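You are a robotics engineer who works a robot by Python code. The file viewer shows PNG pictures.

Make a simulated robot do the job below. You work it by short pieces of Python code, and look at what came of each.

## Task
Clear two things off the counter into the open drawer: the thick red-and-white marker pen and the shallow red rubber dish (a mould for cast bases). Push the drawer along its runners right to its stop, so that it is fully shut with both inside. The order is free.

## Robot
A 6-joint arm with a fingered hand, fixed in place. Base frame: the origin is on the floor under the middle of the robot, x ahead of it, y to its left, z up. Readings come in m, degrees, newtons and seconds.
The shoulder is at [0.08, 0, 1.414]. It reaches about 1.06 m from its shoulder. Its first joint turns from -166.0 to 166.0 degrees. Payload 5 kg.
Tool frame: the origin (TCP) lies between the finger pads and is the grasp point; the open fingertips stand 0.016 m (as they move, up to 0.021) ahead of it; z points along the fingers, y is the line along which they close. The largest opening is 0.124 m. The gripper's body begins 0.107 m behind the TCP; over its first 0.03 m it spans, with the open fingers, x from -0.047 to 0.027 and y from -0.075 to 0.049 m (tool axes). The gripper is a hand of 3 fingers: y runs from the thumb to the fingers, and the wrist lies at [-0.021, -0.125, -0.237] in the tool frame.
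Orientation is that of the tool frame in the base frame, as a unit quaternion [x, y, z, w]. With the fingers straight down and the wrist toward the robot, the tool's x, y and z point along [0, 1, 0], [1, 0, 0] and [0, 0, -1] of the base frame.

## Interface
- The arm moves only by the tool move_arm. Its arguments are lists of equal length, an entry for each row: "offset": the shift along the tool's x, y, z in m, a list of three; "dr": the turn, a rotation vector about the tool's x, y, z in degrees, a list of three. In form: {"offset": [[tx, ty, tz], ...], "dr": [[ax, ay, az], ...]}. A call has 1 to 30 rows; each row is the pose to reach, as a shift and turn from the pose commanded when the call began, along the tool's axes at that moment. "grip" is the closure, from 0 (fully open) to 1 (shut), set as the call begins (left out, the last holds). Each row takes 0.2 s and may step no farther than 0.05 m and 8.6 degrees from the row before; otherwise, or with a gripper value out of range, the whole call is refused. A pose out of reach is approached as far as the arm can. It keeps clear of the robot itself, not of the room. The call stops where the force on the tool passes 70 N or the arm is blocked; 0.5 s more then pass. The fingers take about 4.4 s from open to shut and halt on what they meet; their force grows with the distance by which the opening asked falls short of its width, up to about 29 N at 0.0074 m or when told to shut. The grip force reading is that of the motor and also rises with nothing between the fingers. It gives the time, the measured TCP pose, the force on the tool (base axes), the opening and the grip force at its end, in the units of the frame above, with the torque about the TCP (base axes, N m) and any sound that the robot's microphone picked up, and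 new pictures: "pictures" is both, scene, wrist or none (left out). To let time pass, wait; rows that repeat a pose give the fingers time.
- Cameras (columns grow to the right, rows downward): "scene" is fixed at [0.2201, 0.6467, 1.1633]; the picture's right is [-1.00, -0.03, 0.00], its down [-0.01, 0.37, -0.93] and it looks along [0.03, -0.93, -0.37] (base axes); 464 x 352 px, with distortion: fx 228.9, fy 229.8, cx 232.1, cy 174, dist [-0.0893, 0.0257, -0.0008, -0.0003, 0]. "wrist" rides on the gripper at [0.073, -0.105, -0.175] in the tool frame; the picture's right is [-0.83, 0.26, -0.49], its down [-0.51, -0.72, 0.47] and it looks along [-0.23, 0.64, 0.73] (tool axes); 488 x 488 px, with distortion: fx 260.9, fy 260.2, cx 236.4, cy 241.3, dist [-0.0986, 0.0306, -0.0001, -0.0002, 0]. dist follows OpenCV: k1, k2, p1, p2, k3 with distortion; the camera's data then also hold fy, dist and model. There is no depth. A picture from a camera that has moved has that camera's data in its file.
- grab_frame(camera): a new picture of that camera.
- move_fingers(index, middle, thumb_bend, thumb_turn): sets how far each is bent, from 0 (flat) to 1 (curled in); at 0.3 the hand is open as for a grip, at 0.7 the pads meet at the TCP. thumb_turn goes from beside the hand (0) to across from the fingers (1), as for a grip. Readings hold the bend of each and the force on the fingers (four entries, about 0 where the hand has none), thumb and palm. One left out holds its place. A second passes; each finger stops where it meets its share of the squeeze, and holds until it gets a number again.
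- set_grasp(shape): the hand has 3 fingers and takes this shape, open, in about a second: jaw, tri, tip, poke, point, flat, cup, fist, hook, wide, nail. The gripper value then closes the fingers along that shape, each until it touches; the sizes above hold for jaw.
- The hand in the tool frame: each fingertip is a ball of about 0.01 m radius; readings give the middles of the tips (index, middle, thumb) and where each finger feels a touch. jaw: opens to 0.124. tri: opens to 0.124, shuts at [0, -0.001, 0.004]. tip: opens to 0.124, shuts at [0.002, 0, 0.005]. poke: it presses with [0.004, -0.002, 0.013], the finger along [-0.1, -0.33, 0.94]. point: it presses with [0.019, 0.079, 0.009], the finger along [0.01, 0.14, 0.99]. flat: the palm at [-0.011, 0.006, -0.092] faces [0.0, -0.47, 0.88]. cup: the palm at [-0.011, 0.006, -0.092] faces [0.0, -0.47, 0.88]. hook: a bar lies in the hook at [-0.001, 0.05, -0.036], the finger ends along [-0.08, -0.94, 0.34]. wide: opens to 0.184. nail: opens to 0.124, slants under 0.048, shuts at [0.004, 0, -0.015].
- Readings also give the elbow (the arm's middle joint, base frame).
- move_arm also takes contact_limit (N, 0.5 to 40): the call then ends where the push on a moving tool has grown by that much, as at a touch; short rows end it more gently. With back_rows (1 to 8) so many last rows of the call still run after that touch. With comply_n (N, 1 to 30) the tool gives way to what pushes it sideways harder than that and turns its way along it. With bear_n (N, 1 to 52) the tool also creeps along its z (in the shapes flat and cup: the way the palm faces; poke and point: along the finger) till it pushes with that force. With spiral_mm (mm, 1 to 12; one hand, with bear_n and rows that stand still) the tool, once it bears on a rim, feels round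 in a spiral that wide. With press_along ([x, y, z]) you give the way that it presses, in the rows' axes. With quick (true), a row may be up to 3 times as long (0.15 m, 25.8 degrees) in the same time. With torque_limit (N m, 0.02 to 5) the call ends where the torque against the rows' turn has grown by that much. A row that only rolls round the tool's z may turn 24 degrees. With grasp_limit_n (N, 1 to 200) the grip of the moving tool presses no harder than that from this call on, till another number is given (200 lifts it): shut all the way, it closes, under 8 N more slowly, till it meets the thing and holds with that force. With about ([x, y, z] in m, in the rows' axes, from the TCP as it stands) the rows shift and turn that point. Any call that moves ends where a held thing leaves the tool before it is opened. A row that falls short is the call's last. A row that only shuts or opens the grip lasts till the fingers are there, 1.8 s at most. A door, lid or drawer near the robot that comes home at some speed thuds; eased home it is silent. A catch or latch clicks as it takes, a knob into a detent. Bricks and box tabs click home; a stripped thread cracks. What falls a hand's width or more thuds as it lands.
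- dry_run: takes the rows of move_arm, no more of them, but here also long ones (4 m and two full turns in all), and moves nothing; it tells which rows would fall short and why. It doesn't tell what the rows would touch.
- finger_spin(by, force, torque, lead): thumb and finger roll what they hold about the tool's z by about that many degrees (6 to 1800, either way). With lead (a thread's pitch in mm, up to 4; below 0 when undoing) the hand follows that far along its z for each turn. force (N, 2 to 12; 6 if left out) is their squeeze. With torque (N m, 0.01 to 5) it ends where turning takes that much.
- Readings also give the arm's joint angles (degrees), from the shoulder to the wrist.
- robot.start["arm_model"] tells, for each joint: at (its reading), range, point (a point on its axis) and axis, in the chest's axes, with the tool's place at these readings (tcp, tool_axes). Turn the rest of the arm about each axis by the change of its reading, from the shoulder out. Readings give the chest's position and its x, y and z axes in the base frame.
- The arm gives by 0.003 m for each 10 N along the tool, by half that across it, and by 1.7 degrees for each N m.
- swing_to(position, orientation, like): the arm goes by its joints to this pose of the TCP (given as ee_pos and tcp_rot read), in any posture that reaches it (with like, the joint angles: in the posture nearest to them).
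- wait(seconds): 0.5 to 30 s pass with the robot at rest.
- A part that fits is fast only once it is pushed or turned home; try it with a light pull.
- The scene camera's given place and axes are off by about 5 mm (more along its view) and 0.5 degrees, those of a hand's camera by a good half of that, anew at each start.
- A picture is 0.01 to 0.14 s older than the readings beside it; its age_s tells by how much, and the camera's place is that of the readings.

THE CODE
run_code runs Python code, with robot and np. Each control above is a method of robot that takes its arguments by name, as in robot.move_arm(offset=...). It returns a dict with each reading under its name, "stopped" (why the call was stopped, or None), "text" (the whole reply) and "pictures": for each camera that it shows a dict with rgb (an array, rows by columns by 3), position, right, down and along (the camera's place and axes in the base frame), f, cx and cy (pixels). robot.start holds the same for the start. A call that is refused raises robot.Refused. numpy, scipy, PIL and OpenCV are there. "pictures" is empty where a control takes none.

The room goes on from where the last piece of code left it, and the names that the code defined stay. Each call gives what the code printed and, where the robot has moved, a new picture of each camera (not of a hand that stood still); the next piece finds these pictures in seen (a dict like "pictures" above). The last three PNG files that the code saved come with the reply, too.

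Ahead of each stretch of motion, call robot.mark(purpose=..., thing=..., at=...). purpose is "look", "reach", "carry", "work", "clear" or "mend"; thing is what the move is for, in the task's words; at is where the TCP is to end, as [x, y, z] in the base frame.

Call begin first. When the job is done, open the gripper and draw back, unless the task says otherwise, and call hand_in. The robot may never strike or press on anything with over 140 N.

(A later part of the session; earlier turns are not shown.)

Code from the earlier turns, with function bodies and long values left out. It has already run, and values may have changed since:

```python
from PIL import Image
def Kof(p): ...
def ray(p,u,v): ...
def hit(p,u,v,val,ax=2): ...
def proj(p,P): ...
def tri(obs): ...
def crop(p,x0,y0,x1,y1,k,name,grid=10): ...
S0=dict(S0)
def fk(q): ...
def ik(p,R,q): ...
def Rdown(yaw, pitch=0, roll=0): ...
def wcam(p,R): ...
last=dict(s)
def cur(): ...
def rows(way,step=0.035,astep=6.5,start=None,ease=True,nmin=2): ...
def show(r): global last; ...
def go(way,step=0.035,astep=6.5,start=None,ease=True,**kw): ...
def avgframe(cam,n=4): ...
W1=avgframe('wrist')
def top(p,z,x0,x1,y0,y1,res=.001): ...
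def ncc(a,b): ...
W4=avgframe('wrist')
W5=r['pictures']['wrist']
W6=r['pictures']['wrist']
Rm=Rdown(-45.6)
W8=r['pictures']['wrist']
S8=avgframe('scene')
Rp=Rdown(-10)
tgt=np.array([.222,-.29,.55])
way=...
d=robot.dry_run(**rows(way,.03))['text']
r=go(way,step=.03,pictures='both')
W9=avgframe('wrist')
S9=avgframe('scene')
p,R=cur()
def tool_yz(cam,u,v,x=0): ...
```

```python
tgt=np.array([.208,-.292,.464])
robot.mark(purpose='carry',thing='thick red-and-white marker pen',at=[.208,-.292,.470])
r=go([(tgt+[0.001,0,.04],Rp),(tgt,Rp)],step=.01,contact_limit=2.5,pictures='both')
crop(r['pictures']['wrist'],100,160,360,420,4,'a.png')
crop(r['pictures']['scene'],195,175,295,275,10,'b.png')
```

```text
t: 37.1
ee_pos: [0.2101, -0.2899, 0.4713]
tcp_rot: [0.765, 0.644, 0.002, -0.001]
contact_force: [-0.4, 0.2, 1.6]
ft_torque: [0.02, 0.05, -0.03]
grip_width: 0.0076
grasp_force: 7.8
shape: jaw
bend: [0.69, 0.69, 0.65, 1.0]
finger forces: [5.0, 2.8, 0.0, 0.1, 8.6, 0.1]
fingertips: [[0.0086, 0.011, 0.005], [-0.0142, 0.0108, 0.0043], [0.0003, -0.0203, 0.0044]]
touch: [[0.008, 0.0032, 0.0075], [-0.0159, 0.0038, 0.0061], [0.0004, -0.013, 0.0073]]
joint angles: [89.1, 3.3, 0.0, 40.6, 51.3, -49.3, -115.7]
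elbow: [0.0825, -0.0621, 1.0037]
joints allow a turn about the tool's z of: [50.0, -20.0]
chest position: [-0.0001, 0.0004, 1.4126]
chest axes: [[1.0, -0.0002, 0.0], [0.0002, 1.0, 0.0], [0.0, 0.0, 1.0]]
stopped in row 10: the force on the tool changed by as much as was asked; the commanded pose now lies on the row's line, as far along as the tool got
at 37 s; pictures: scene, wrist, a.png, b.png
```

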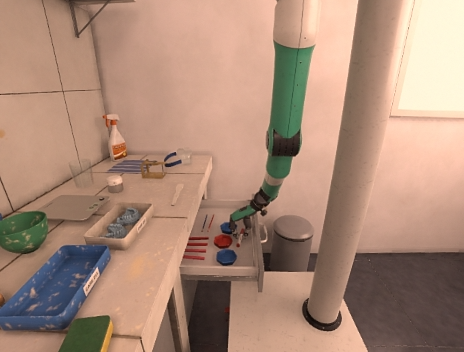

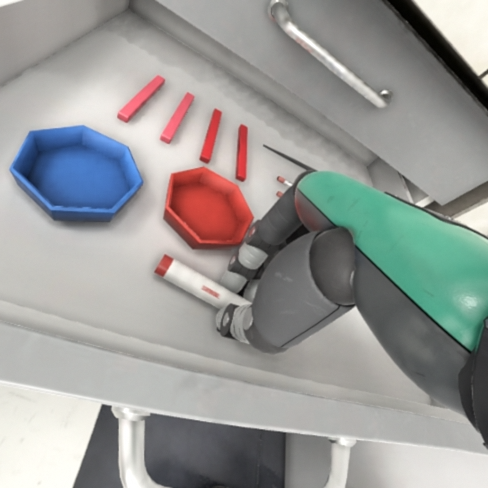

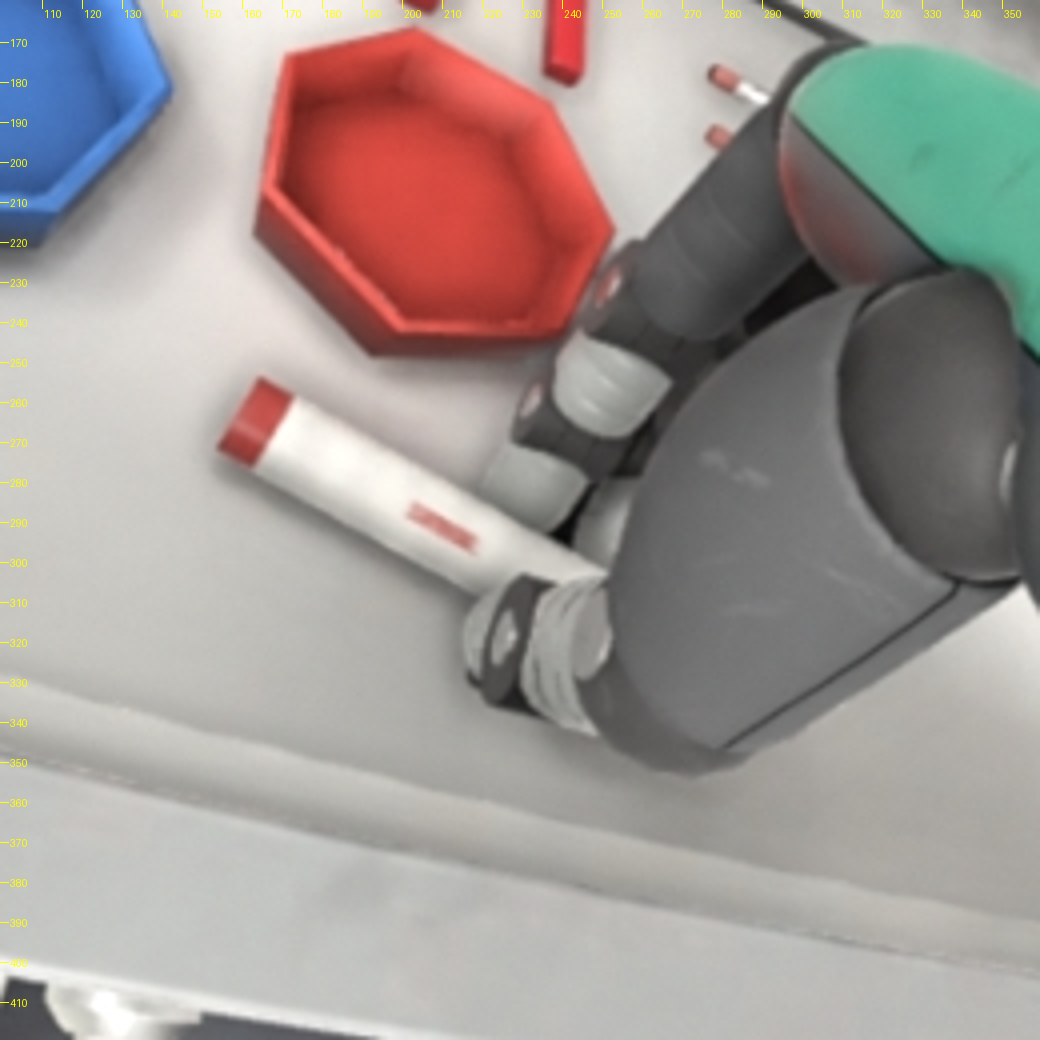

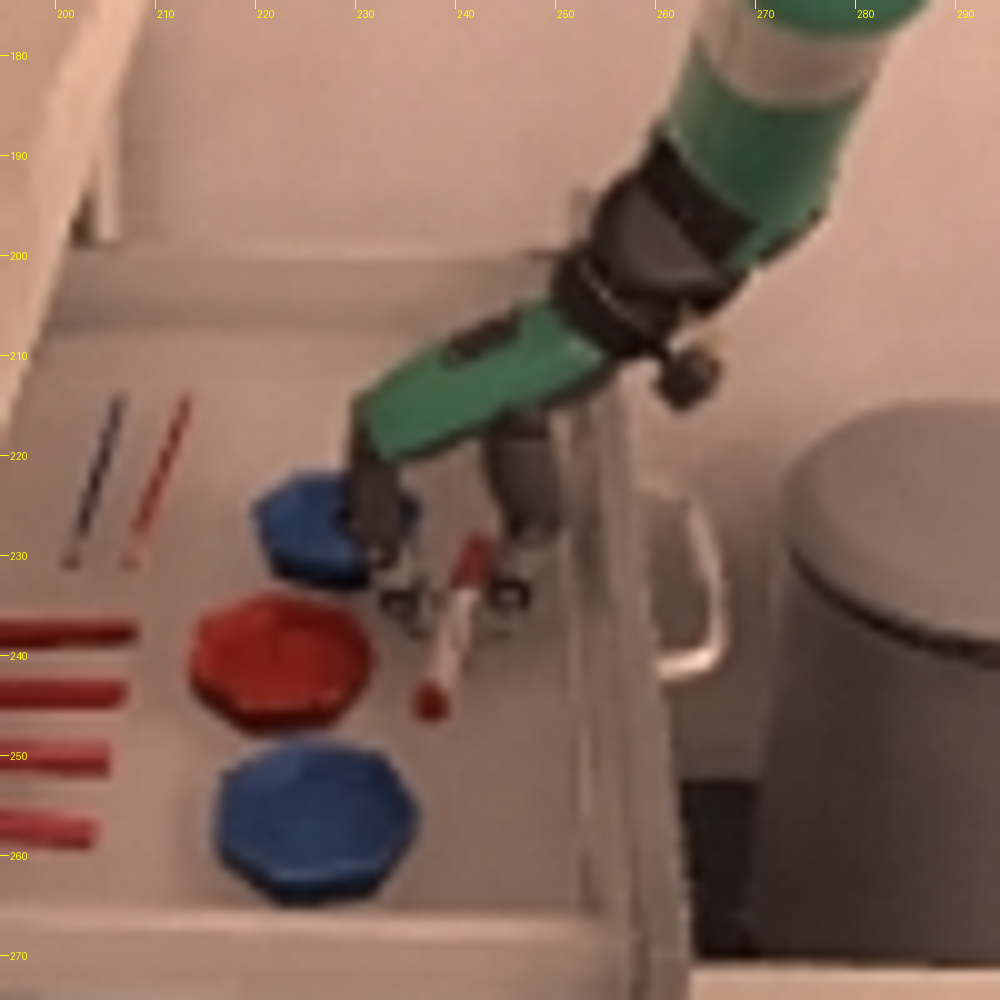

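```python
p,_=cur()
robot.mark(purpose='clear',thing='thick red-and-white marker pen',at=[.205,-.29,.57])
r=show(robot.move_arm(offset=[[0,0,0]],dr=[[0,0,0]],grip=.80))
assert r['grip_width']>.02 and max(r['finger forces'])<2
r=go([(p+[-.003,0,.03],Rp),((.205,-.29,.57),Rp)],step=.025,pictures='both')
W10=r['pictures']['wrist'];crop(W10,0,0,488,488,2,'a.png',20)
crop(r['pictures']['scene'],195,175,295,275,10,'b.png')
tipo=np.array([0,.131,-.024])
for yaw,pit in [(-10,7),(-15,5),(-20,3)]:
    q=np.array(last['joint angles'])
    for tp in [(.3,-.3,.59),(.1,-.3,.58),(.085,-.3,.51),(.25,-.3,.51),(.46,-.3,.51)]:
        R=Rdown(yaw,pit);q,e=ik(np.array(tp)-R@tipo,R,q);_,_,pts=fk(q);print(tp,yaw,pit,q.round(0),round(e,3),pts[3].round(2),pts[5].round(2))
```

```text
t: 38.6
ee_pos: [0.2101, -0.2899, 0.4711]
tcp_rot: [0.765, 0.644, 0.002, -0.001]
contact_force: [-0.4, 0.9, -0.6]
mean force: [0.19, 0.44, 0.97]
ft_torque: [-0.01, -0.03, 0.01]
grip_width: 0.026
grasp_force: 0.0
shape: jaw
bend: [0.62, 0.62, 0.61, 1.0]
finger forces: [0.0, 0.2, 0.1, 0.0, 0.0, 0.0]
fingertips: [[0.0078, 0.0218, 0.0051], [-0.0162, 0.022, 0.004], [0.0001, -0.0235, 0.0033]]
joint angles: [89.1, 3.4, 0.0, 40.4, 51.4, -49.3, -115.8]
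elbow: [0.0825, -0.0621, 1.0037]
joints allow a turn about the tool's z of: [50.0, -20.0]
chest position: [0.0, 0.0004, 1.4126]
chest axes: [[1.0, -0.0002, 0.0], [0.0002, 1.0, 0.0], [0.0, 0.0, 1.0]]
t: 40.2
ee_pos: [0.2047, -0.2905, 0.5681]
tcp_rot: [0.767, 0.642, 0.0, 0.0]
contact_force: [0.1, 0.5, 0.1]
ft_torque: [0.02, 0.0, -0.02]
grip_width: 0.0257
grasp_force: 0.1
shape: jaw
bend: [0.62, 0.61, 0.61, 1.0]
finger forces: [0.0, 0.0, 0.0, 0.0, 0.0, 0.1]
fingertips: [[0.0078, 0.0218, 0.0051], [-0.0162, 0.022, 0.004], [0.0001, -0.0235, 0.0033]]
joint angles: [90.4, -9.2, 0.0, 74.1, 41.1, -64.5, -98.5]
elbow: [0.0825, 0.0271, 0.9979]
joints allow a turn about the tool's z of: [50.0, -110.0]
chest position: [0.0, 0.0004, 1.4126]
chest axes: [[1.0, -0.0002, 0.0], [0.0002, 1.0, 0.0], [0.0, 0.0, 1.0]]
(0.3, -0.3, 0.59) -10 7 [ 92. -12.   0.  82.  32. -68. -94.] 0.0 [0.08 0.05 1.  ] [ 0.07 -0.28  0.83]
(0.1, -0.3, 0.58) -10 7 [ 126.   -2.    0.   70.   27.  -83. -123.] 0.0 [ 0.07 -0.02  1.  ] [-0.13 -0.28  0.82]
(0.085, -0.3, 0.51) -10 7 [ 128.    7.    0.   46.   28.  -71. -132.] 0.0 [ 0.02 -0.07  1.01] [-0.14 -0.28  0.75]
(0.25, -0.3, 0.51) -10 7 [ 102.   -4.    0.   59.   35.  -61. -111.] 0.0 [ 0.08 -0.01  1.  ] [ 0.02 -0.28  0.75]
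(0.46, -0.3, 0.51) -10 7 [ 62.   0.   0.  54.  37. -41. -77.] 0.0 [ 0.1  -0.04  1.  ] [ 0.23 -0.28  0.75]
(0.3, -0.3, 0.59) -15 5 [ 93. -14.   0.  82.  35. -65. -92.] 0.0 [0.08 0.07 1.  ] [ 0.07 -0.26  0.82]
(0.1, -0.3, 0.58) -15 5 [ 129.   -4.    0.   70.   29.  -82. -122.] 0.0 [ 0.07 -0.01  1.  ] [-0.13 -0.26  0.81]
(0.085, -0.3, 0.51) -15 5 [ 131.    6.    0.   46.   30.  -70. -132.] 0.0 [ 0.03 -0.06  1.  ] [-0.15 -0.26  0.74]
(0.25, -0.3, 0.51) -15 5 [ 104.   -6.    0.   60.   38.  -59. -111.] 0.0 [0.08 0.   1.  ] [ 0.02 -0.26  0.74]
(0.46, -0.3, 0.51) -15 5 [ 61.  -2.   0.  55.  40. -36. -75.] 0.0 [ 0.09 -0.02  1.  ] [ 0.23 -0.26  0.74]
(0.3, -0.3, 0.59) -20 3 [ 94. -17.   0.  82.  38. -61. -91.] 0.0 [0.09 0.08 1.  ] [ 0.06 -0.24  0.82]
(0.1, -0.3, 0.58) -20 3 [ 132.   -5.    0.   70.   32.  -81. -122.] 0.0 [ 0.08 -0.    1.  ] [-0.14 -0.24  0.81]
(0.085, -0.3, 0.51) -20 3 [ 134.    5.    0.   45.   33.  -69. -132.] 0.0 [ 0.03 -0.05  1.  ] [-0.15 -0.24  0.74]
(0.25, -0.3, 0.51) -20 3 [ 106.   -8.    0.   59.   42.  -57. -111.] 0.0 [0.08 0.02 1.  ] [ 0.01 -0.24  0.74]
(0.46, -0.3, 0.51) -20 3 [ 59.  -4.   0.  55.  43. -31. -72.] 0.0 [ 0.09 -0.01  1.  ] [ 0.22 -0.24  0.74]
at 40 s; pictures: scene, wrist, a.png, b.png
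```

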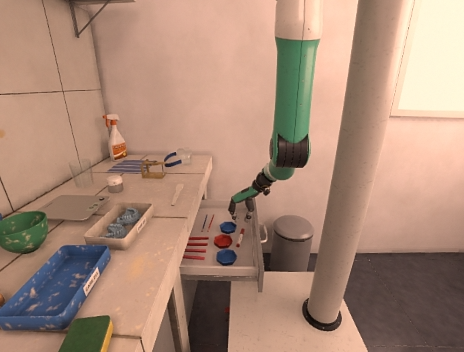

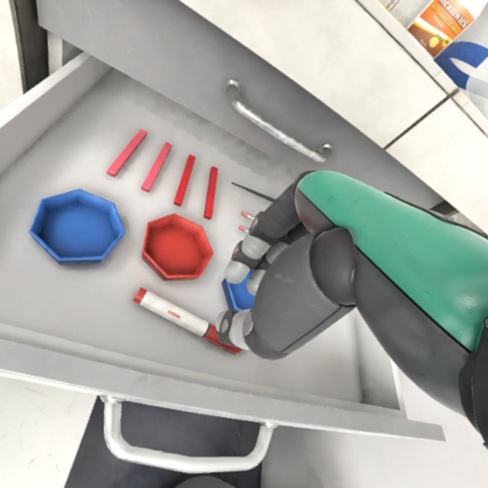

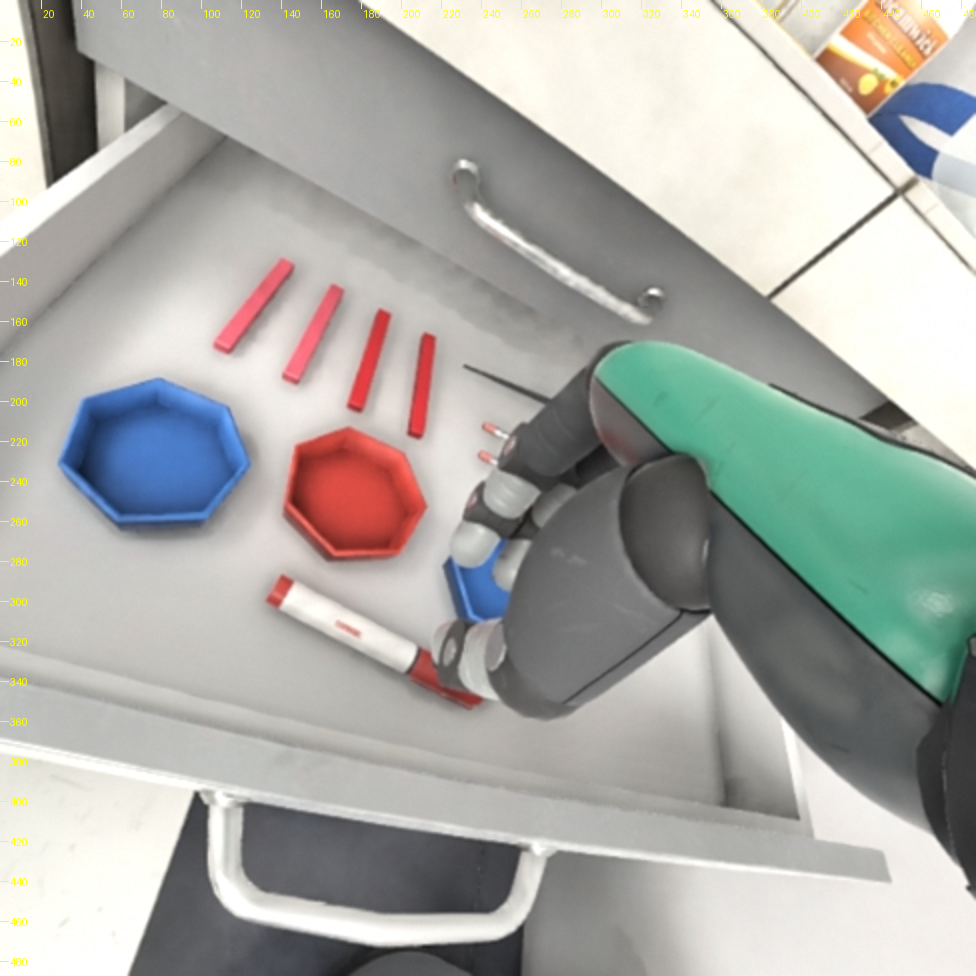

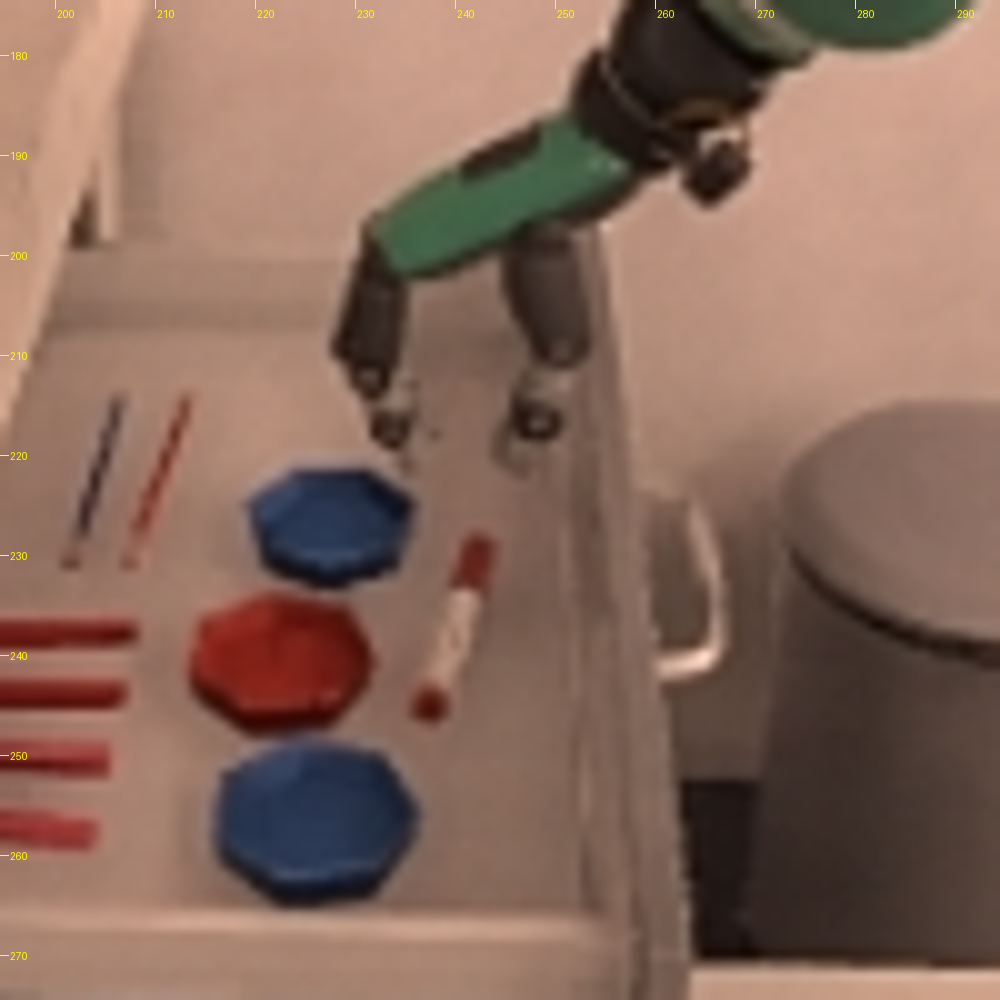

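```python
print('blue far corners now',hit(W10,221.3,283,.4735),hit(W10,232,308.5,.4735),'were (0.2674,-0.3135) (0.2327,-0.3342)')
S10=avgframe('scene')
a=crop(S0,205,210,250,245,14,'t.png');b=crop(S10,205,210,250,245,14,'t.png')
Image.fromarray(np.hstack([np.array(a),np.array(b)])).save('a.png')
robot.mark(purpose='reach',thing='drawer',at=[-.03,-.28,.5])
r=show(robot.set_grasp(shape='flat'))
crop(avgframe('scene'),195,165,295,265,10,'b.png')
```

```text
blue far corners now [ 0.2608 -0.3129  0.4735] [ 0.2329 -0.3322  0.4735] were (0.2674,-0.3135) (0.2327,-0.3342)
t: 41.1
ee_pos: [0.2049, -0.2906, 0.5678]
tcp_rot: [0.766, 0.643, 0.0, 0.001]
contact_force: [-0.3, -0.1, -0.8]
ft_torque: [-0.02, 0.02, 0.06]
grip_width: 0.1188
grasp_force: 0.0
shape: flat
bend: [0.02, 0.01, 0.34, 0.19]
finger forces: [0.1, 0.0, 0.1, 0.1, 0.1, 0.0]
fingertips: [[0.0159, 0.116, -0.0274], [-0.015, 0.1291, -0.0225], [0.0571, 0.0665, -0.0567]]
joint angles: [90.4, -9.1, 0.0, 73.9, 41.2, -64.5, -98.6]
elbow: [0.0795, 0.0269, 0.9999]
chest position: [0.0, 0.0004, 1.4126]
chest axes: [[1.0, -0.0002, 0.0], [0.0002, 1.0, 0.0], [0.0, 0.0, 1.0]]
at 41 s; pictures: scene, wrist, t.png, a.png, b.png
```

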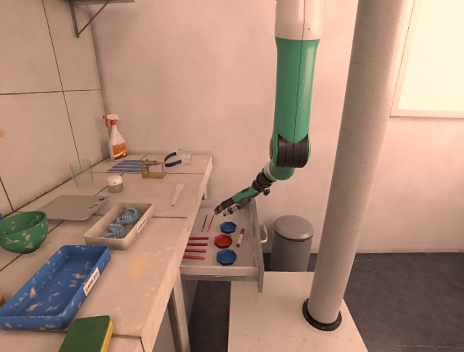

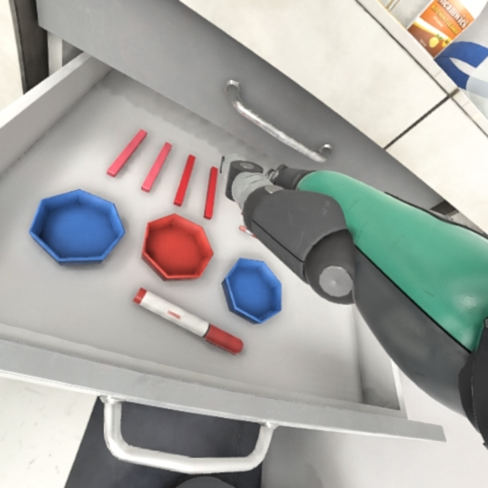

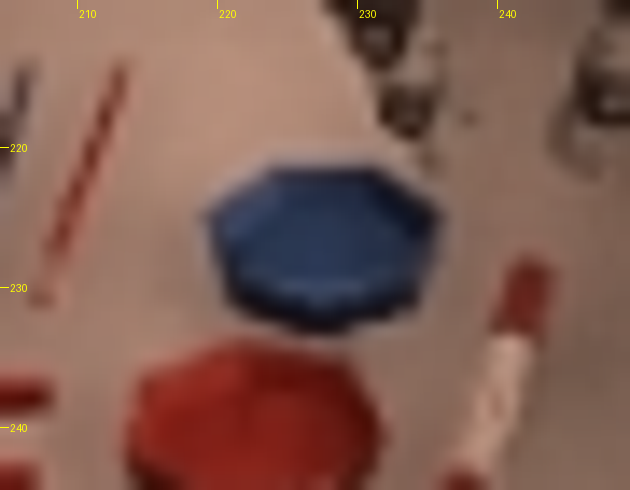

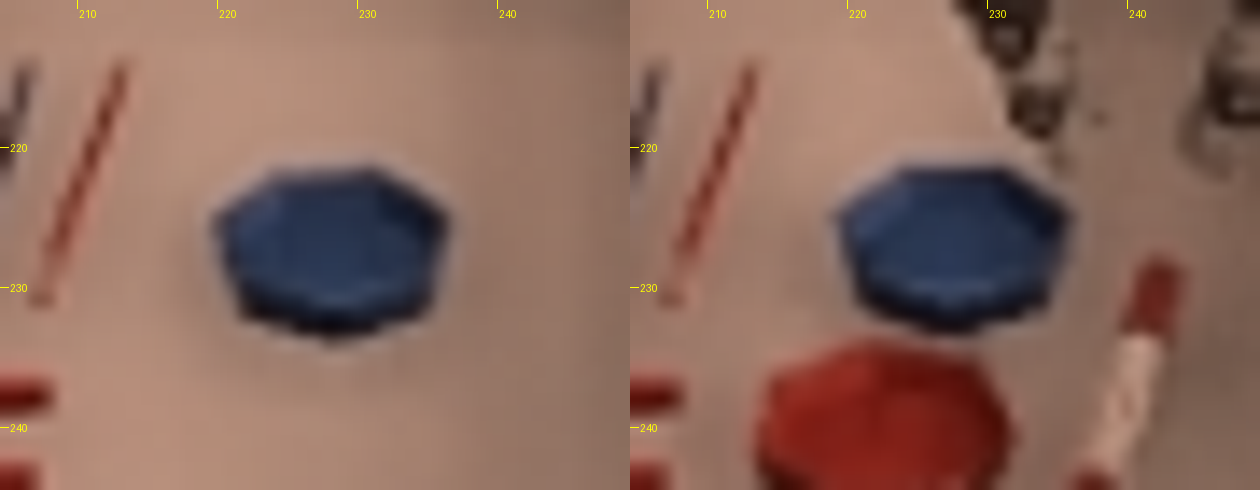

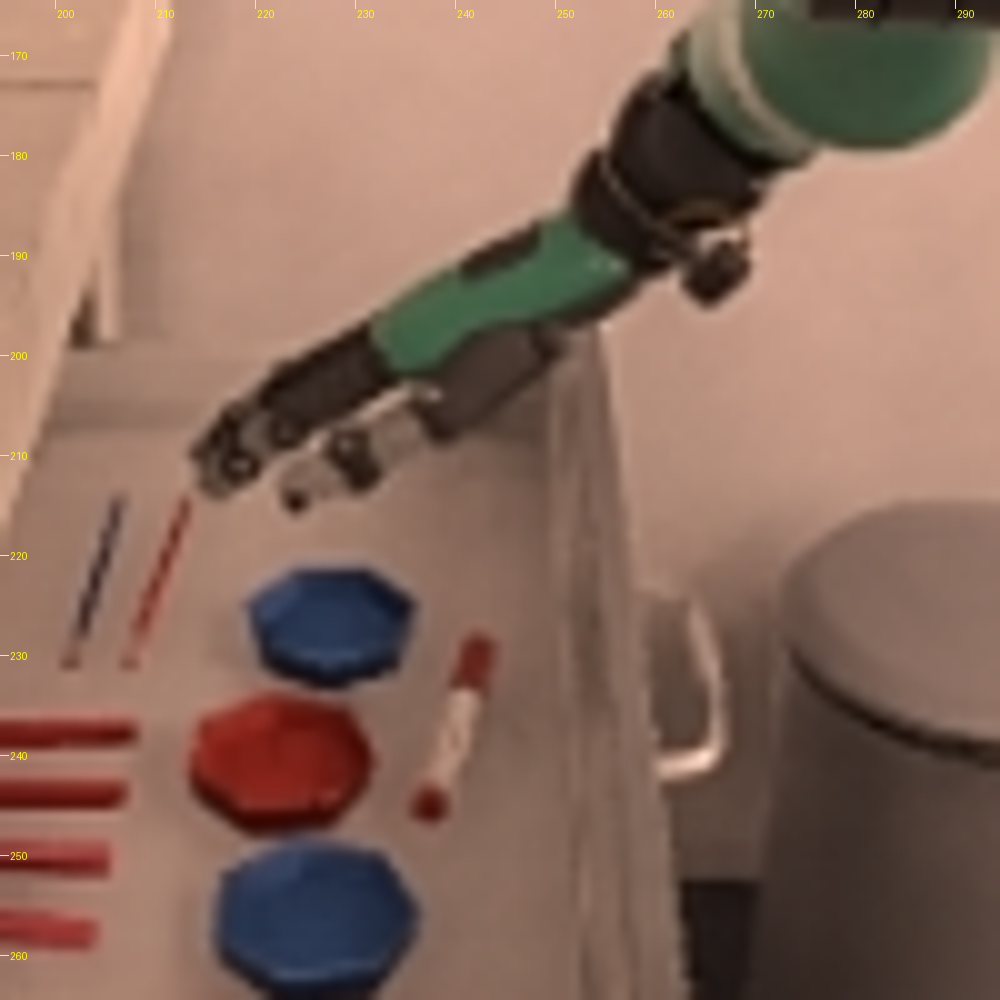

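```python
Rq=Rdown(-22,3);tipo=np.array([.0005,.1225,-.025])
def T(tp,R=None):
    R=Rq if R is None else R
    return (np.array(tp)-R@tipo,R)
way=[T((.2,-.31,.595),Rdown(-16,1.5)),T((.105,-.31,.572)),T((.086,-.31,.535)),T((.092,-.31,.508))]
d=robot.dry_run(**rows(way+[T((.46,-.31,.508))],.04))['text'];print(d)
assert d.startswith('every')
robot.mark(purpose='reach',thing='drawer',at=way[-1][0].tolist())
r=go(way,step=.028,pictures='both')
def tips():
    p,R=cur();return p+np.array(last['fingertips'])@R.T
print(tips())
crop(r['pictures']['scene'],215,170,335,280,9,'a.png')
```

```text
every row is in reach
fingertips at the last pose, as now bent (base frame): [[0.46, -0.293, 0.51], [0.46, -0.327, 0.504], [0.43, -0.237, 0.542]]
t: 44.0
ee_pos: [-0.0236, -0.2641, 0.4913]
tcp_rot: [0.828, 0.56, -0.015, -0.021]
contact_force: [-0.6, 0.1, -0.1]
ft_torque: [0.02, -0.01, 0.01]
grip_width: 0.0
grasp_force: 0.0
shape: flat
bend: [0.0, 0.0, 0.32, 0.0]
finger forces: [0.1, 0.1, 0.1, 0.1, 0.1, 0.1]
fingertips: [[0.0165, 0.1185, -0.0299], [-0.0139, 0.1309, -0.024], [0.0527, 0.0695, -0.0569]]
joint angles: [131.8, 4.0, 0.0, 45.7, 34.9, -67.0, -129.0]
elbow: [0.0353, -0.0492, 1.0055]
joints allow a turn about the tool's z of: [70.0, -40.0]
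chest position: [0.0, 0.0004, 1.4126]
chest axes: [[1.0, -0.0002, 0.0], [0.0002, 1.0, 0.0], [0.0, 0.0, 1.0]]
[[ 0.0938 -0.2934  0.515 ]
 [ 0.0937 -0.3261  0.5085]
 [ 0.0632 -0.2421  0.5445]]
at 44 s; pictures: scene, wrist, a.png
```

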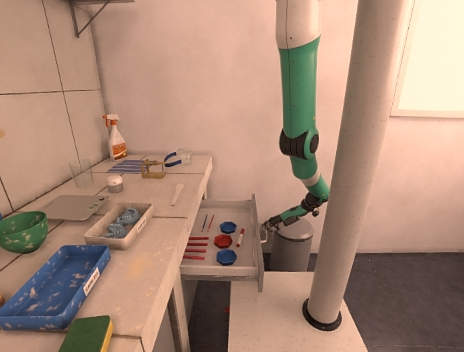

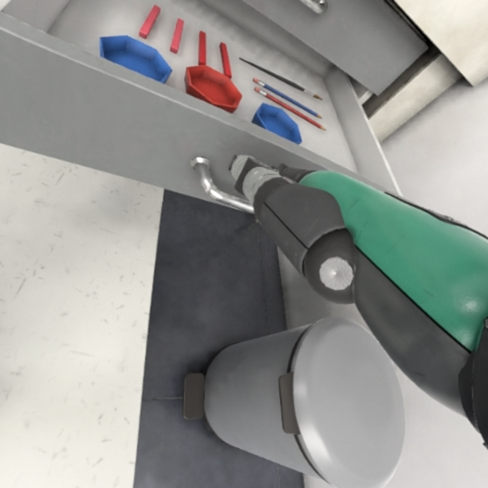

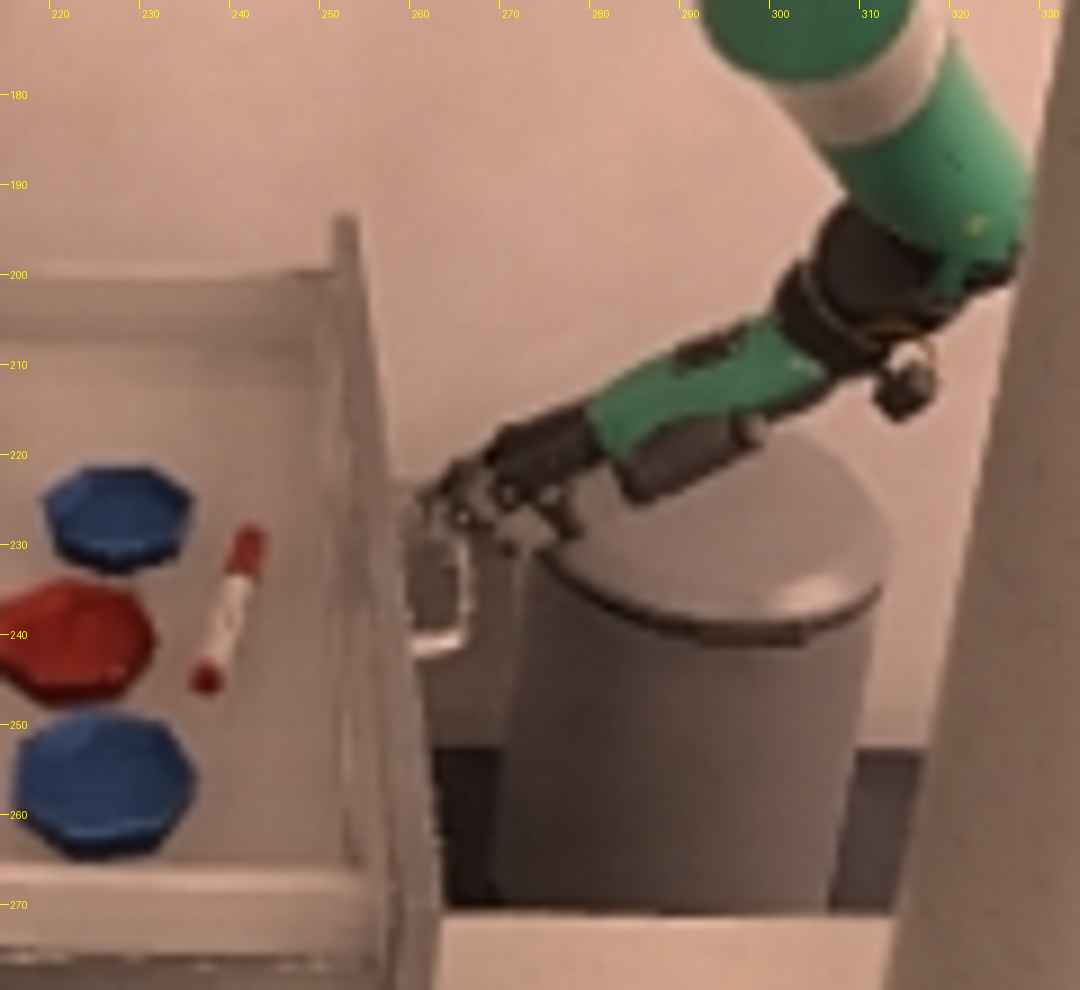

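```python
W11=r['pictures']['wrist']
tipo=np.array([.0013,.1247,-.027])
way=[T((.115,-.31,.508)),T((.34,-.31,.508))]
robot.mark(purpose='work',thing='drawer',at=way[-1][0].tolist())
r=go(way,step=.015,ease=False,contact_limit=20,pictures='both')
print(tips())
W12=r['pictures']['wrist']
crop(r['pictures']['scene'],165,170,295,300,8,'a.png')
crop(W12,0,0,488,488,2,'b.png',20)
```

```text
t: 54.3
ee_pos: [0.2232, -0.2648, 0.4868]
tcp_rot: [0.832, 0.555, -0.016, -0.023]
contact_force: [-1.0, 1.0, -0.1]
ft_torque: [0.01, 0.02, -0.02]
grip_width: 0.0
grasp_force: 0.1
shape: flat
bend: [0.01, 0.0, 0.32, 0.0]
finger forces: [0.0, 0.5, 0.0, 0.0, 0.0, 0.0]
fingertips: [[0.016, 0.115, -0.0256], [-0.0136, 0.1304, -0.0231], [0.0527, 0.0695, -0.0569]]
touch: [-, [-0.0067, 0.1422, -0.0237], -]
joint angles: [82.4, -7.3, 0.0, 57.4, 46.4, -41.6, -93.2]
elbow: [0.0787, 0.0124, 0.9973]
joints allow a turn about the tool's z of: [20.0, -60.0]
chest position: [-0.0001, 0.0004, 1.4126]
chest axes: [[1.0, -0.0002, 0.0001], [0.0002, 1.0, 0.0], [-0.0001, 0.0, 1.0]]
[[ 0.3367 -0.2947  0.5059]
 [ 0.3394 -0.3278  0.5026]
 [ 0.3105 -0.244   0.5397]]
at 54 s; pictures: scene, wrist, a.png, b.png
```

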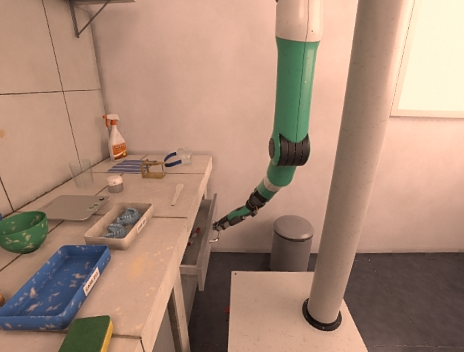

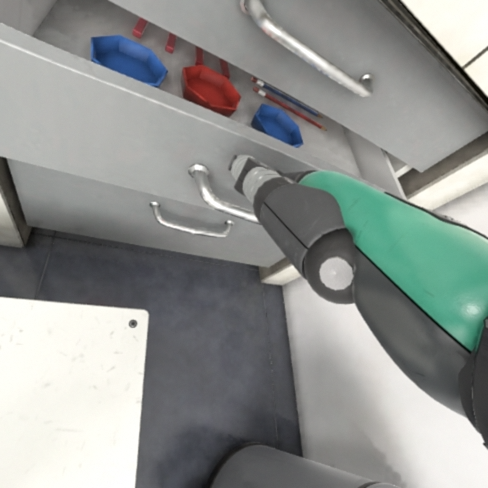

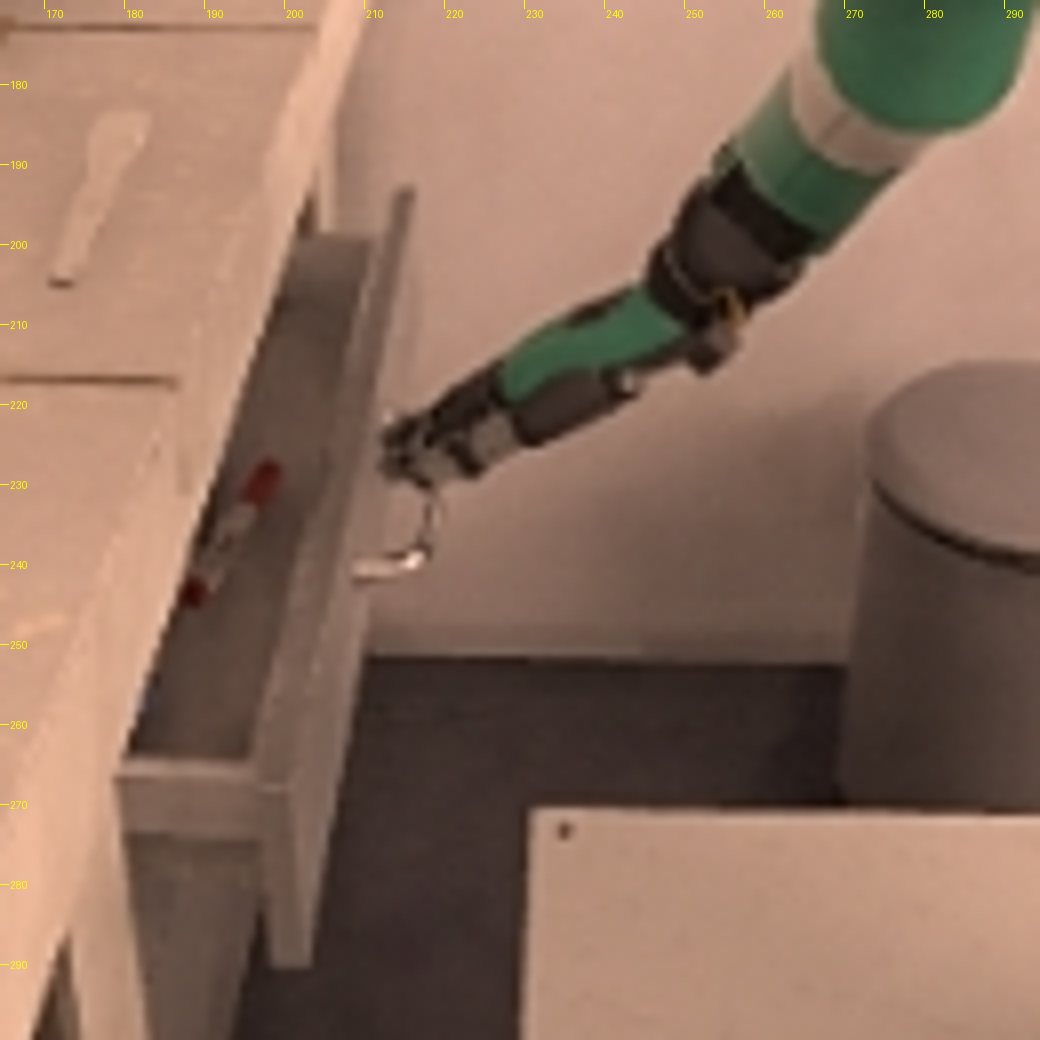

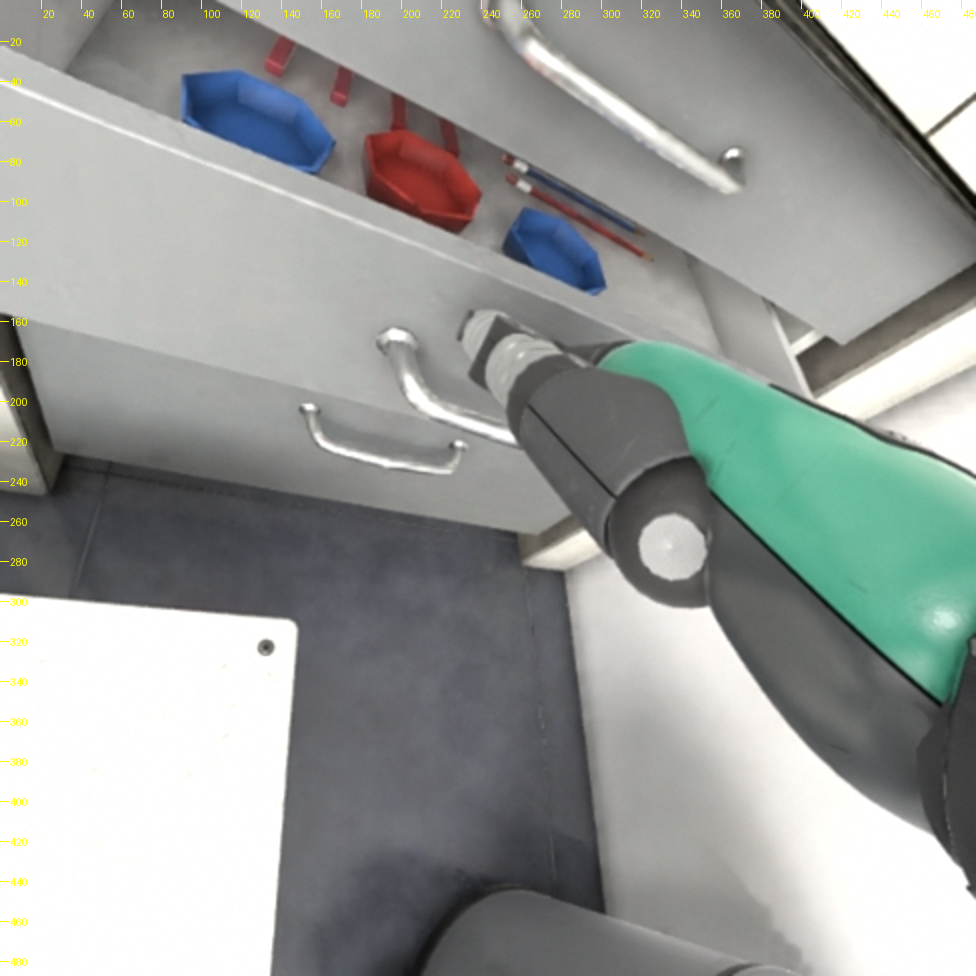

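```python
print('upper drawer corner',tri([(W12,421,171),(W11,377,94)]))
way=[T((.465,-.31,.509))]
robot.mark(purpose='work',thing='drawer',at=T((.45,-.31,.509))[0].tolist())
r=go(way,step=.006,ease=False,contact_limit=15,pictures='both')
print(tips())
W13=r['pictures']['wrist']
crop(r['pictures']['scene'],165,170,295,300,8,'a.png')
crop(W13,0,0,488,488,2,'b.png',20)
```

```text
upper drawer corner (array([ 0.4612, -0.6201,  0.5413]), [0.0001, 0.0001])
t: 59.8
ee_pos: [0.333, -0.262, 0.4876]
tcp_rot: [0.831, 0.556, -0.009, -0.015]
contact_force: [-7.2, -0.7, 0.4]
ft_torque: [-0.01, -0.26, -0.23]
grip_width: 0.119
grasp_force: 0.3
shape: flat
bend: [0.01, 0.01, 0.32, 0.0]
finger forces: [5.1, 1.6, 0.1, 0.1, 0.0, 0.1]
fingertips: [[0.0152, 0.1176, -0.0289], [-0.0154, 0.1301, -0.0225], [0.0527, 0.0695, -0.0569]]
touch: [[0.0224, 0.1279, -0.0268], [-0.0081, 0.1404, -0.0216], -]
joint angles: [59.7, -2.9, 0.0, 52.7, 46.1, -28.8, -74.3]
elbow: [0.0895, -0.0154, 0.997]
joints allow a turn about the tool's z of: [10.0, -50.0]
chest position: [-0.0002, 0.0004, 1.4126]
chest axes: [[1.0, -0.0002, 0.0001], [0.0002, 1.0, 0.0], [-0.0001, 0.0, 1.0]]
heard: click
stopped in row 21: the force on the tool changed by as much as was asked; the commanded pose now lies on the row's line, as far along as the tool got
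[[ 0.4484 -0.2932  0.5124]
 [ 0.448  -0.3262  0.5055]
 [ 0.4191 -0.2406  0.5421]]
at 60 s; pictures: scene, wrist, a.png, b.png
```

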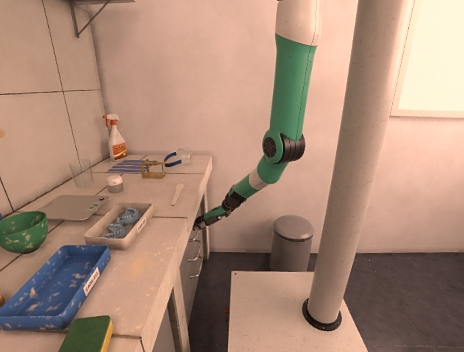

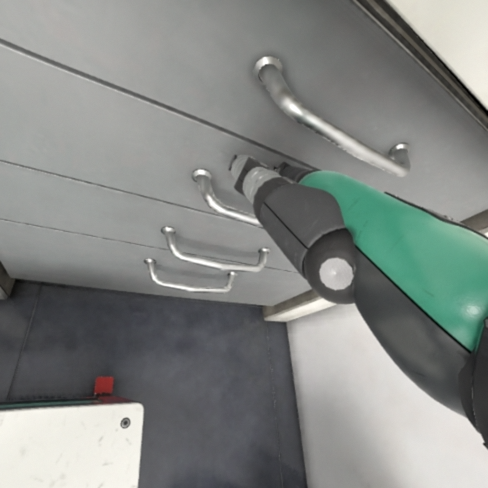

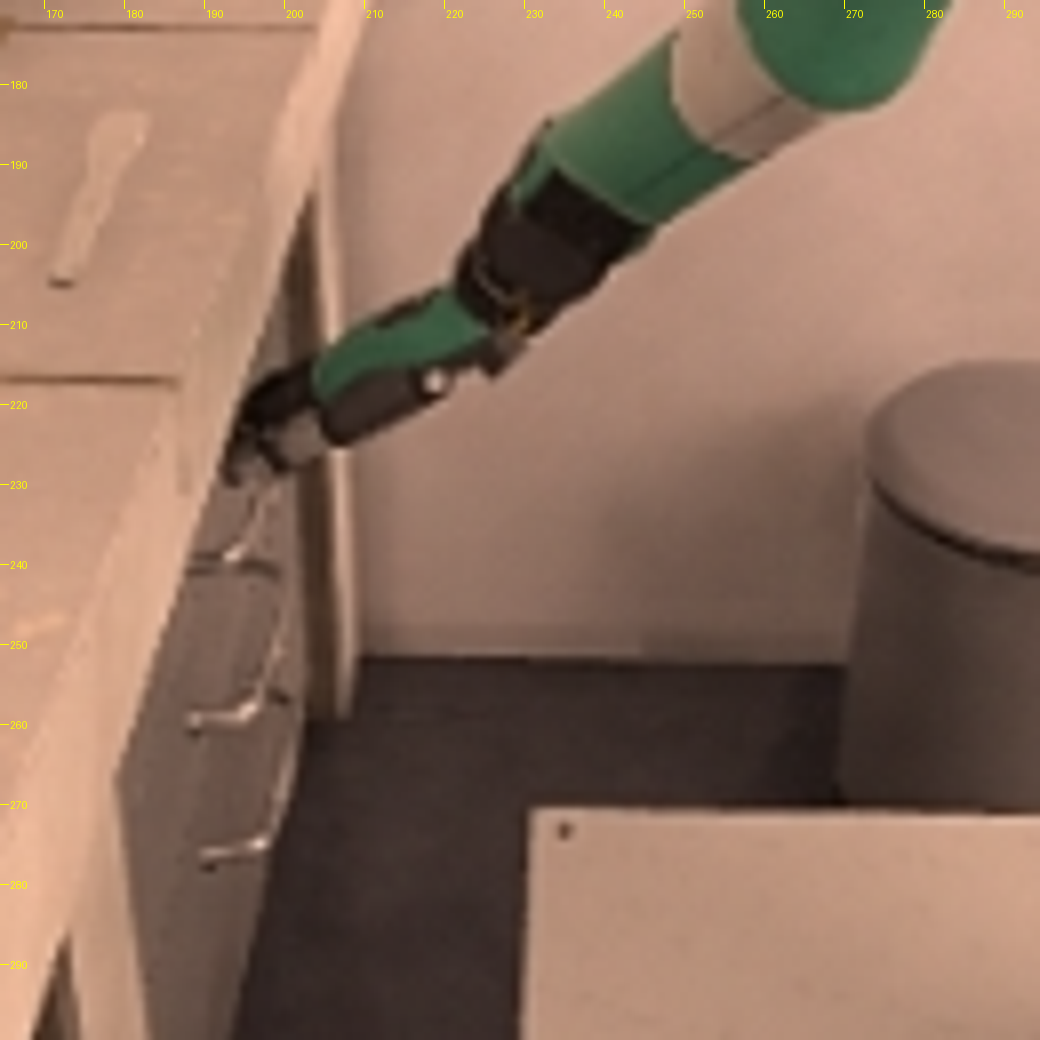

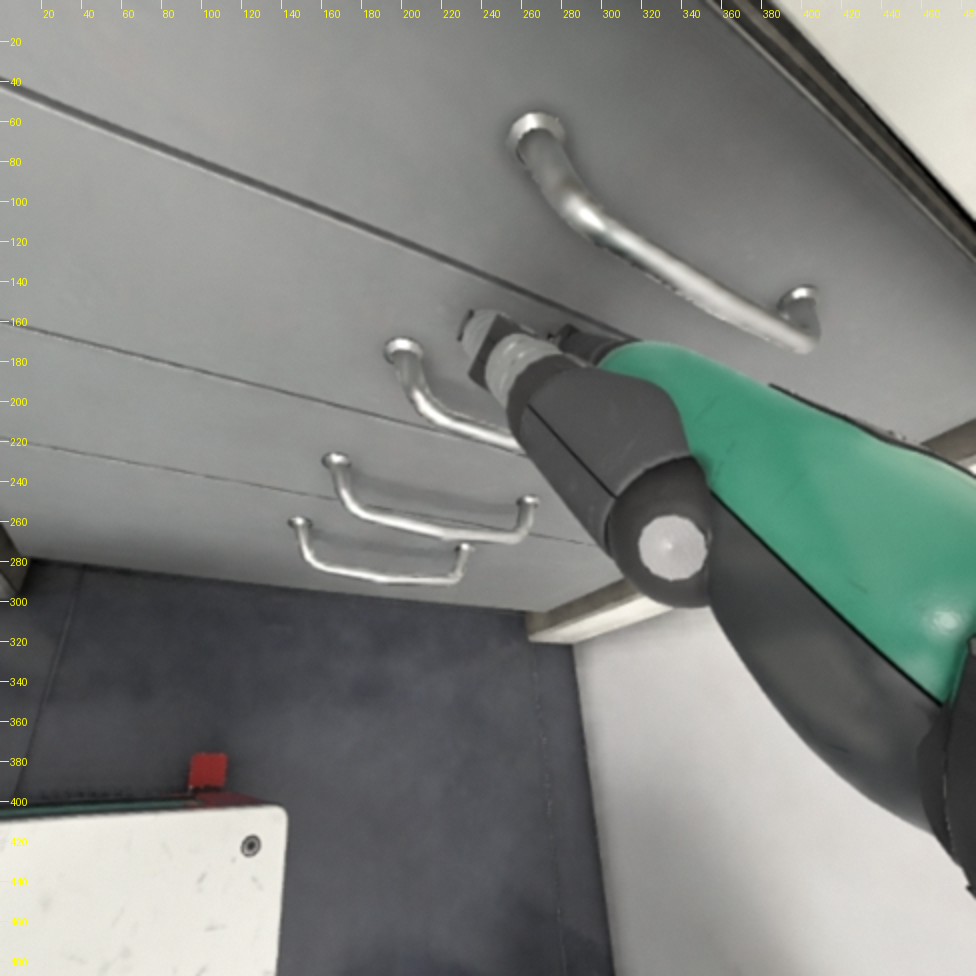

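```python
way=[T((.39,-.31,.515)),T((.26,-.31,.60))]
robot.mark(purpose='clear',thing='drawer',at=way[-1][0].tolist())
r=go(way,step=.028,pictures='both')
print(tips())
import time;time.sleep(2)
W14=avgframe('wrist');S14=avgframe('scene')
crop(W14,0,0,488,488,3,'b.png',20)
Image.fromarray(np.hstack([S0['rgb'][100:352,0:240],S14['rgb'][100:352,0:240]])).resize((1440,756),Image.BICUBIC).save('a.png')
```

```text
t: 62.0
ee_pos: [0.1439, -0.2704, 0.5831]
tcp_rot: [0.824, 0.565, -0.018, -0.026]
contact_force: [0.4, -0.1, -0.1]
ft_torque: [-0.01, 0.04, -0.02]
grip_width: 0.0
grasp_force: 0.1
shape: flat
bend: [0.0, 0.0, 0.32, 0.0]
finger forces: [0.1, 0.0, 0.0, 0.0, 0.0, 0.1]
fingertips: [[0.017, 0.1192, -0.0305], [-0.0151, 0.1309, -0.0246], [0.0527, 0.0695, -0.0569]]
joint angles: [100.0, -15.5, 0.0, 83.5, 36.3, -65.6, -93.8]
elbow: [0.0913, 0.0736, 1.0068]
joints allow a turn about the tool's z of: [40.0, -120.0]
chest position: [0.0, 0.0003, 1.4126]
chest axes: [[1.0, -0.0003, 0.0], [0.0003, 1.0, 0.0], [0.0, 0.0, 1.0]]
[[ 0.2628 -0.2981  0.606 ]
 [ 0.2618 -0.3321  0.5994]
 [ 0.231  -0.2475  0.6355]]
at 62 s; pictures: scene, wrist, b.png, a.png
```

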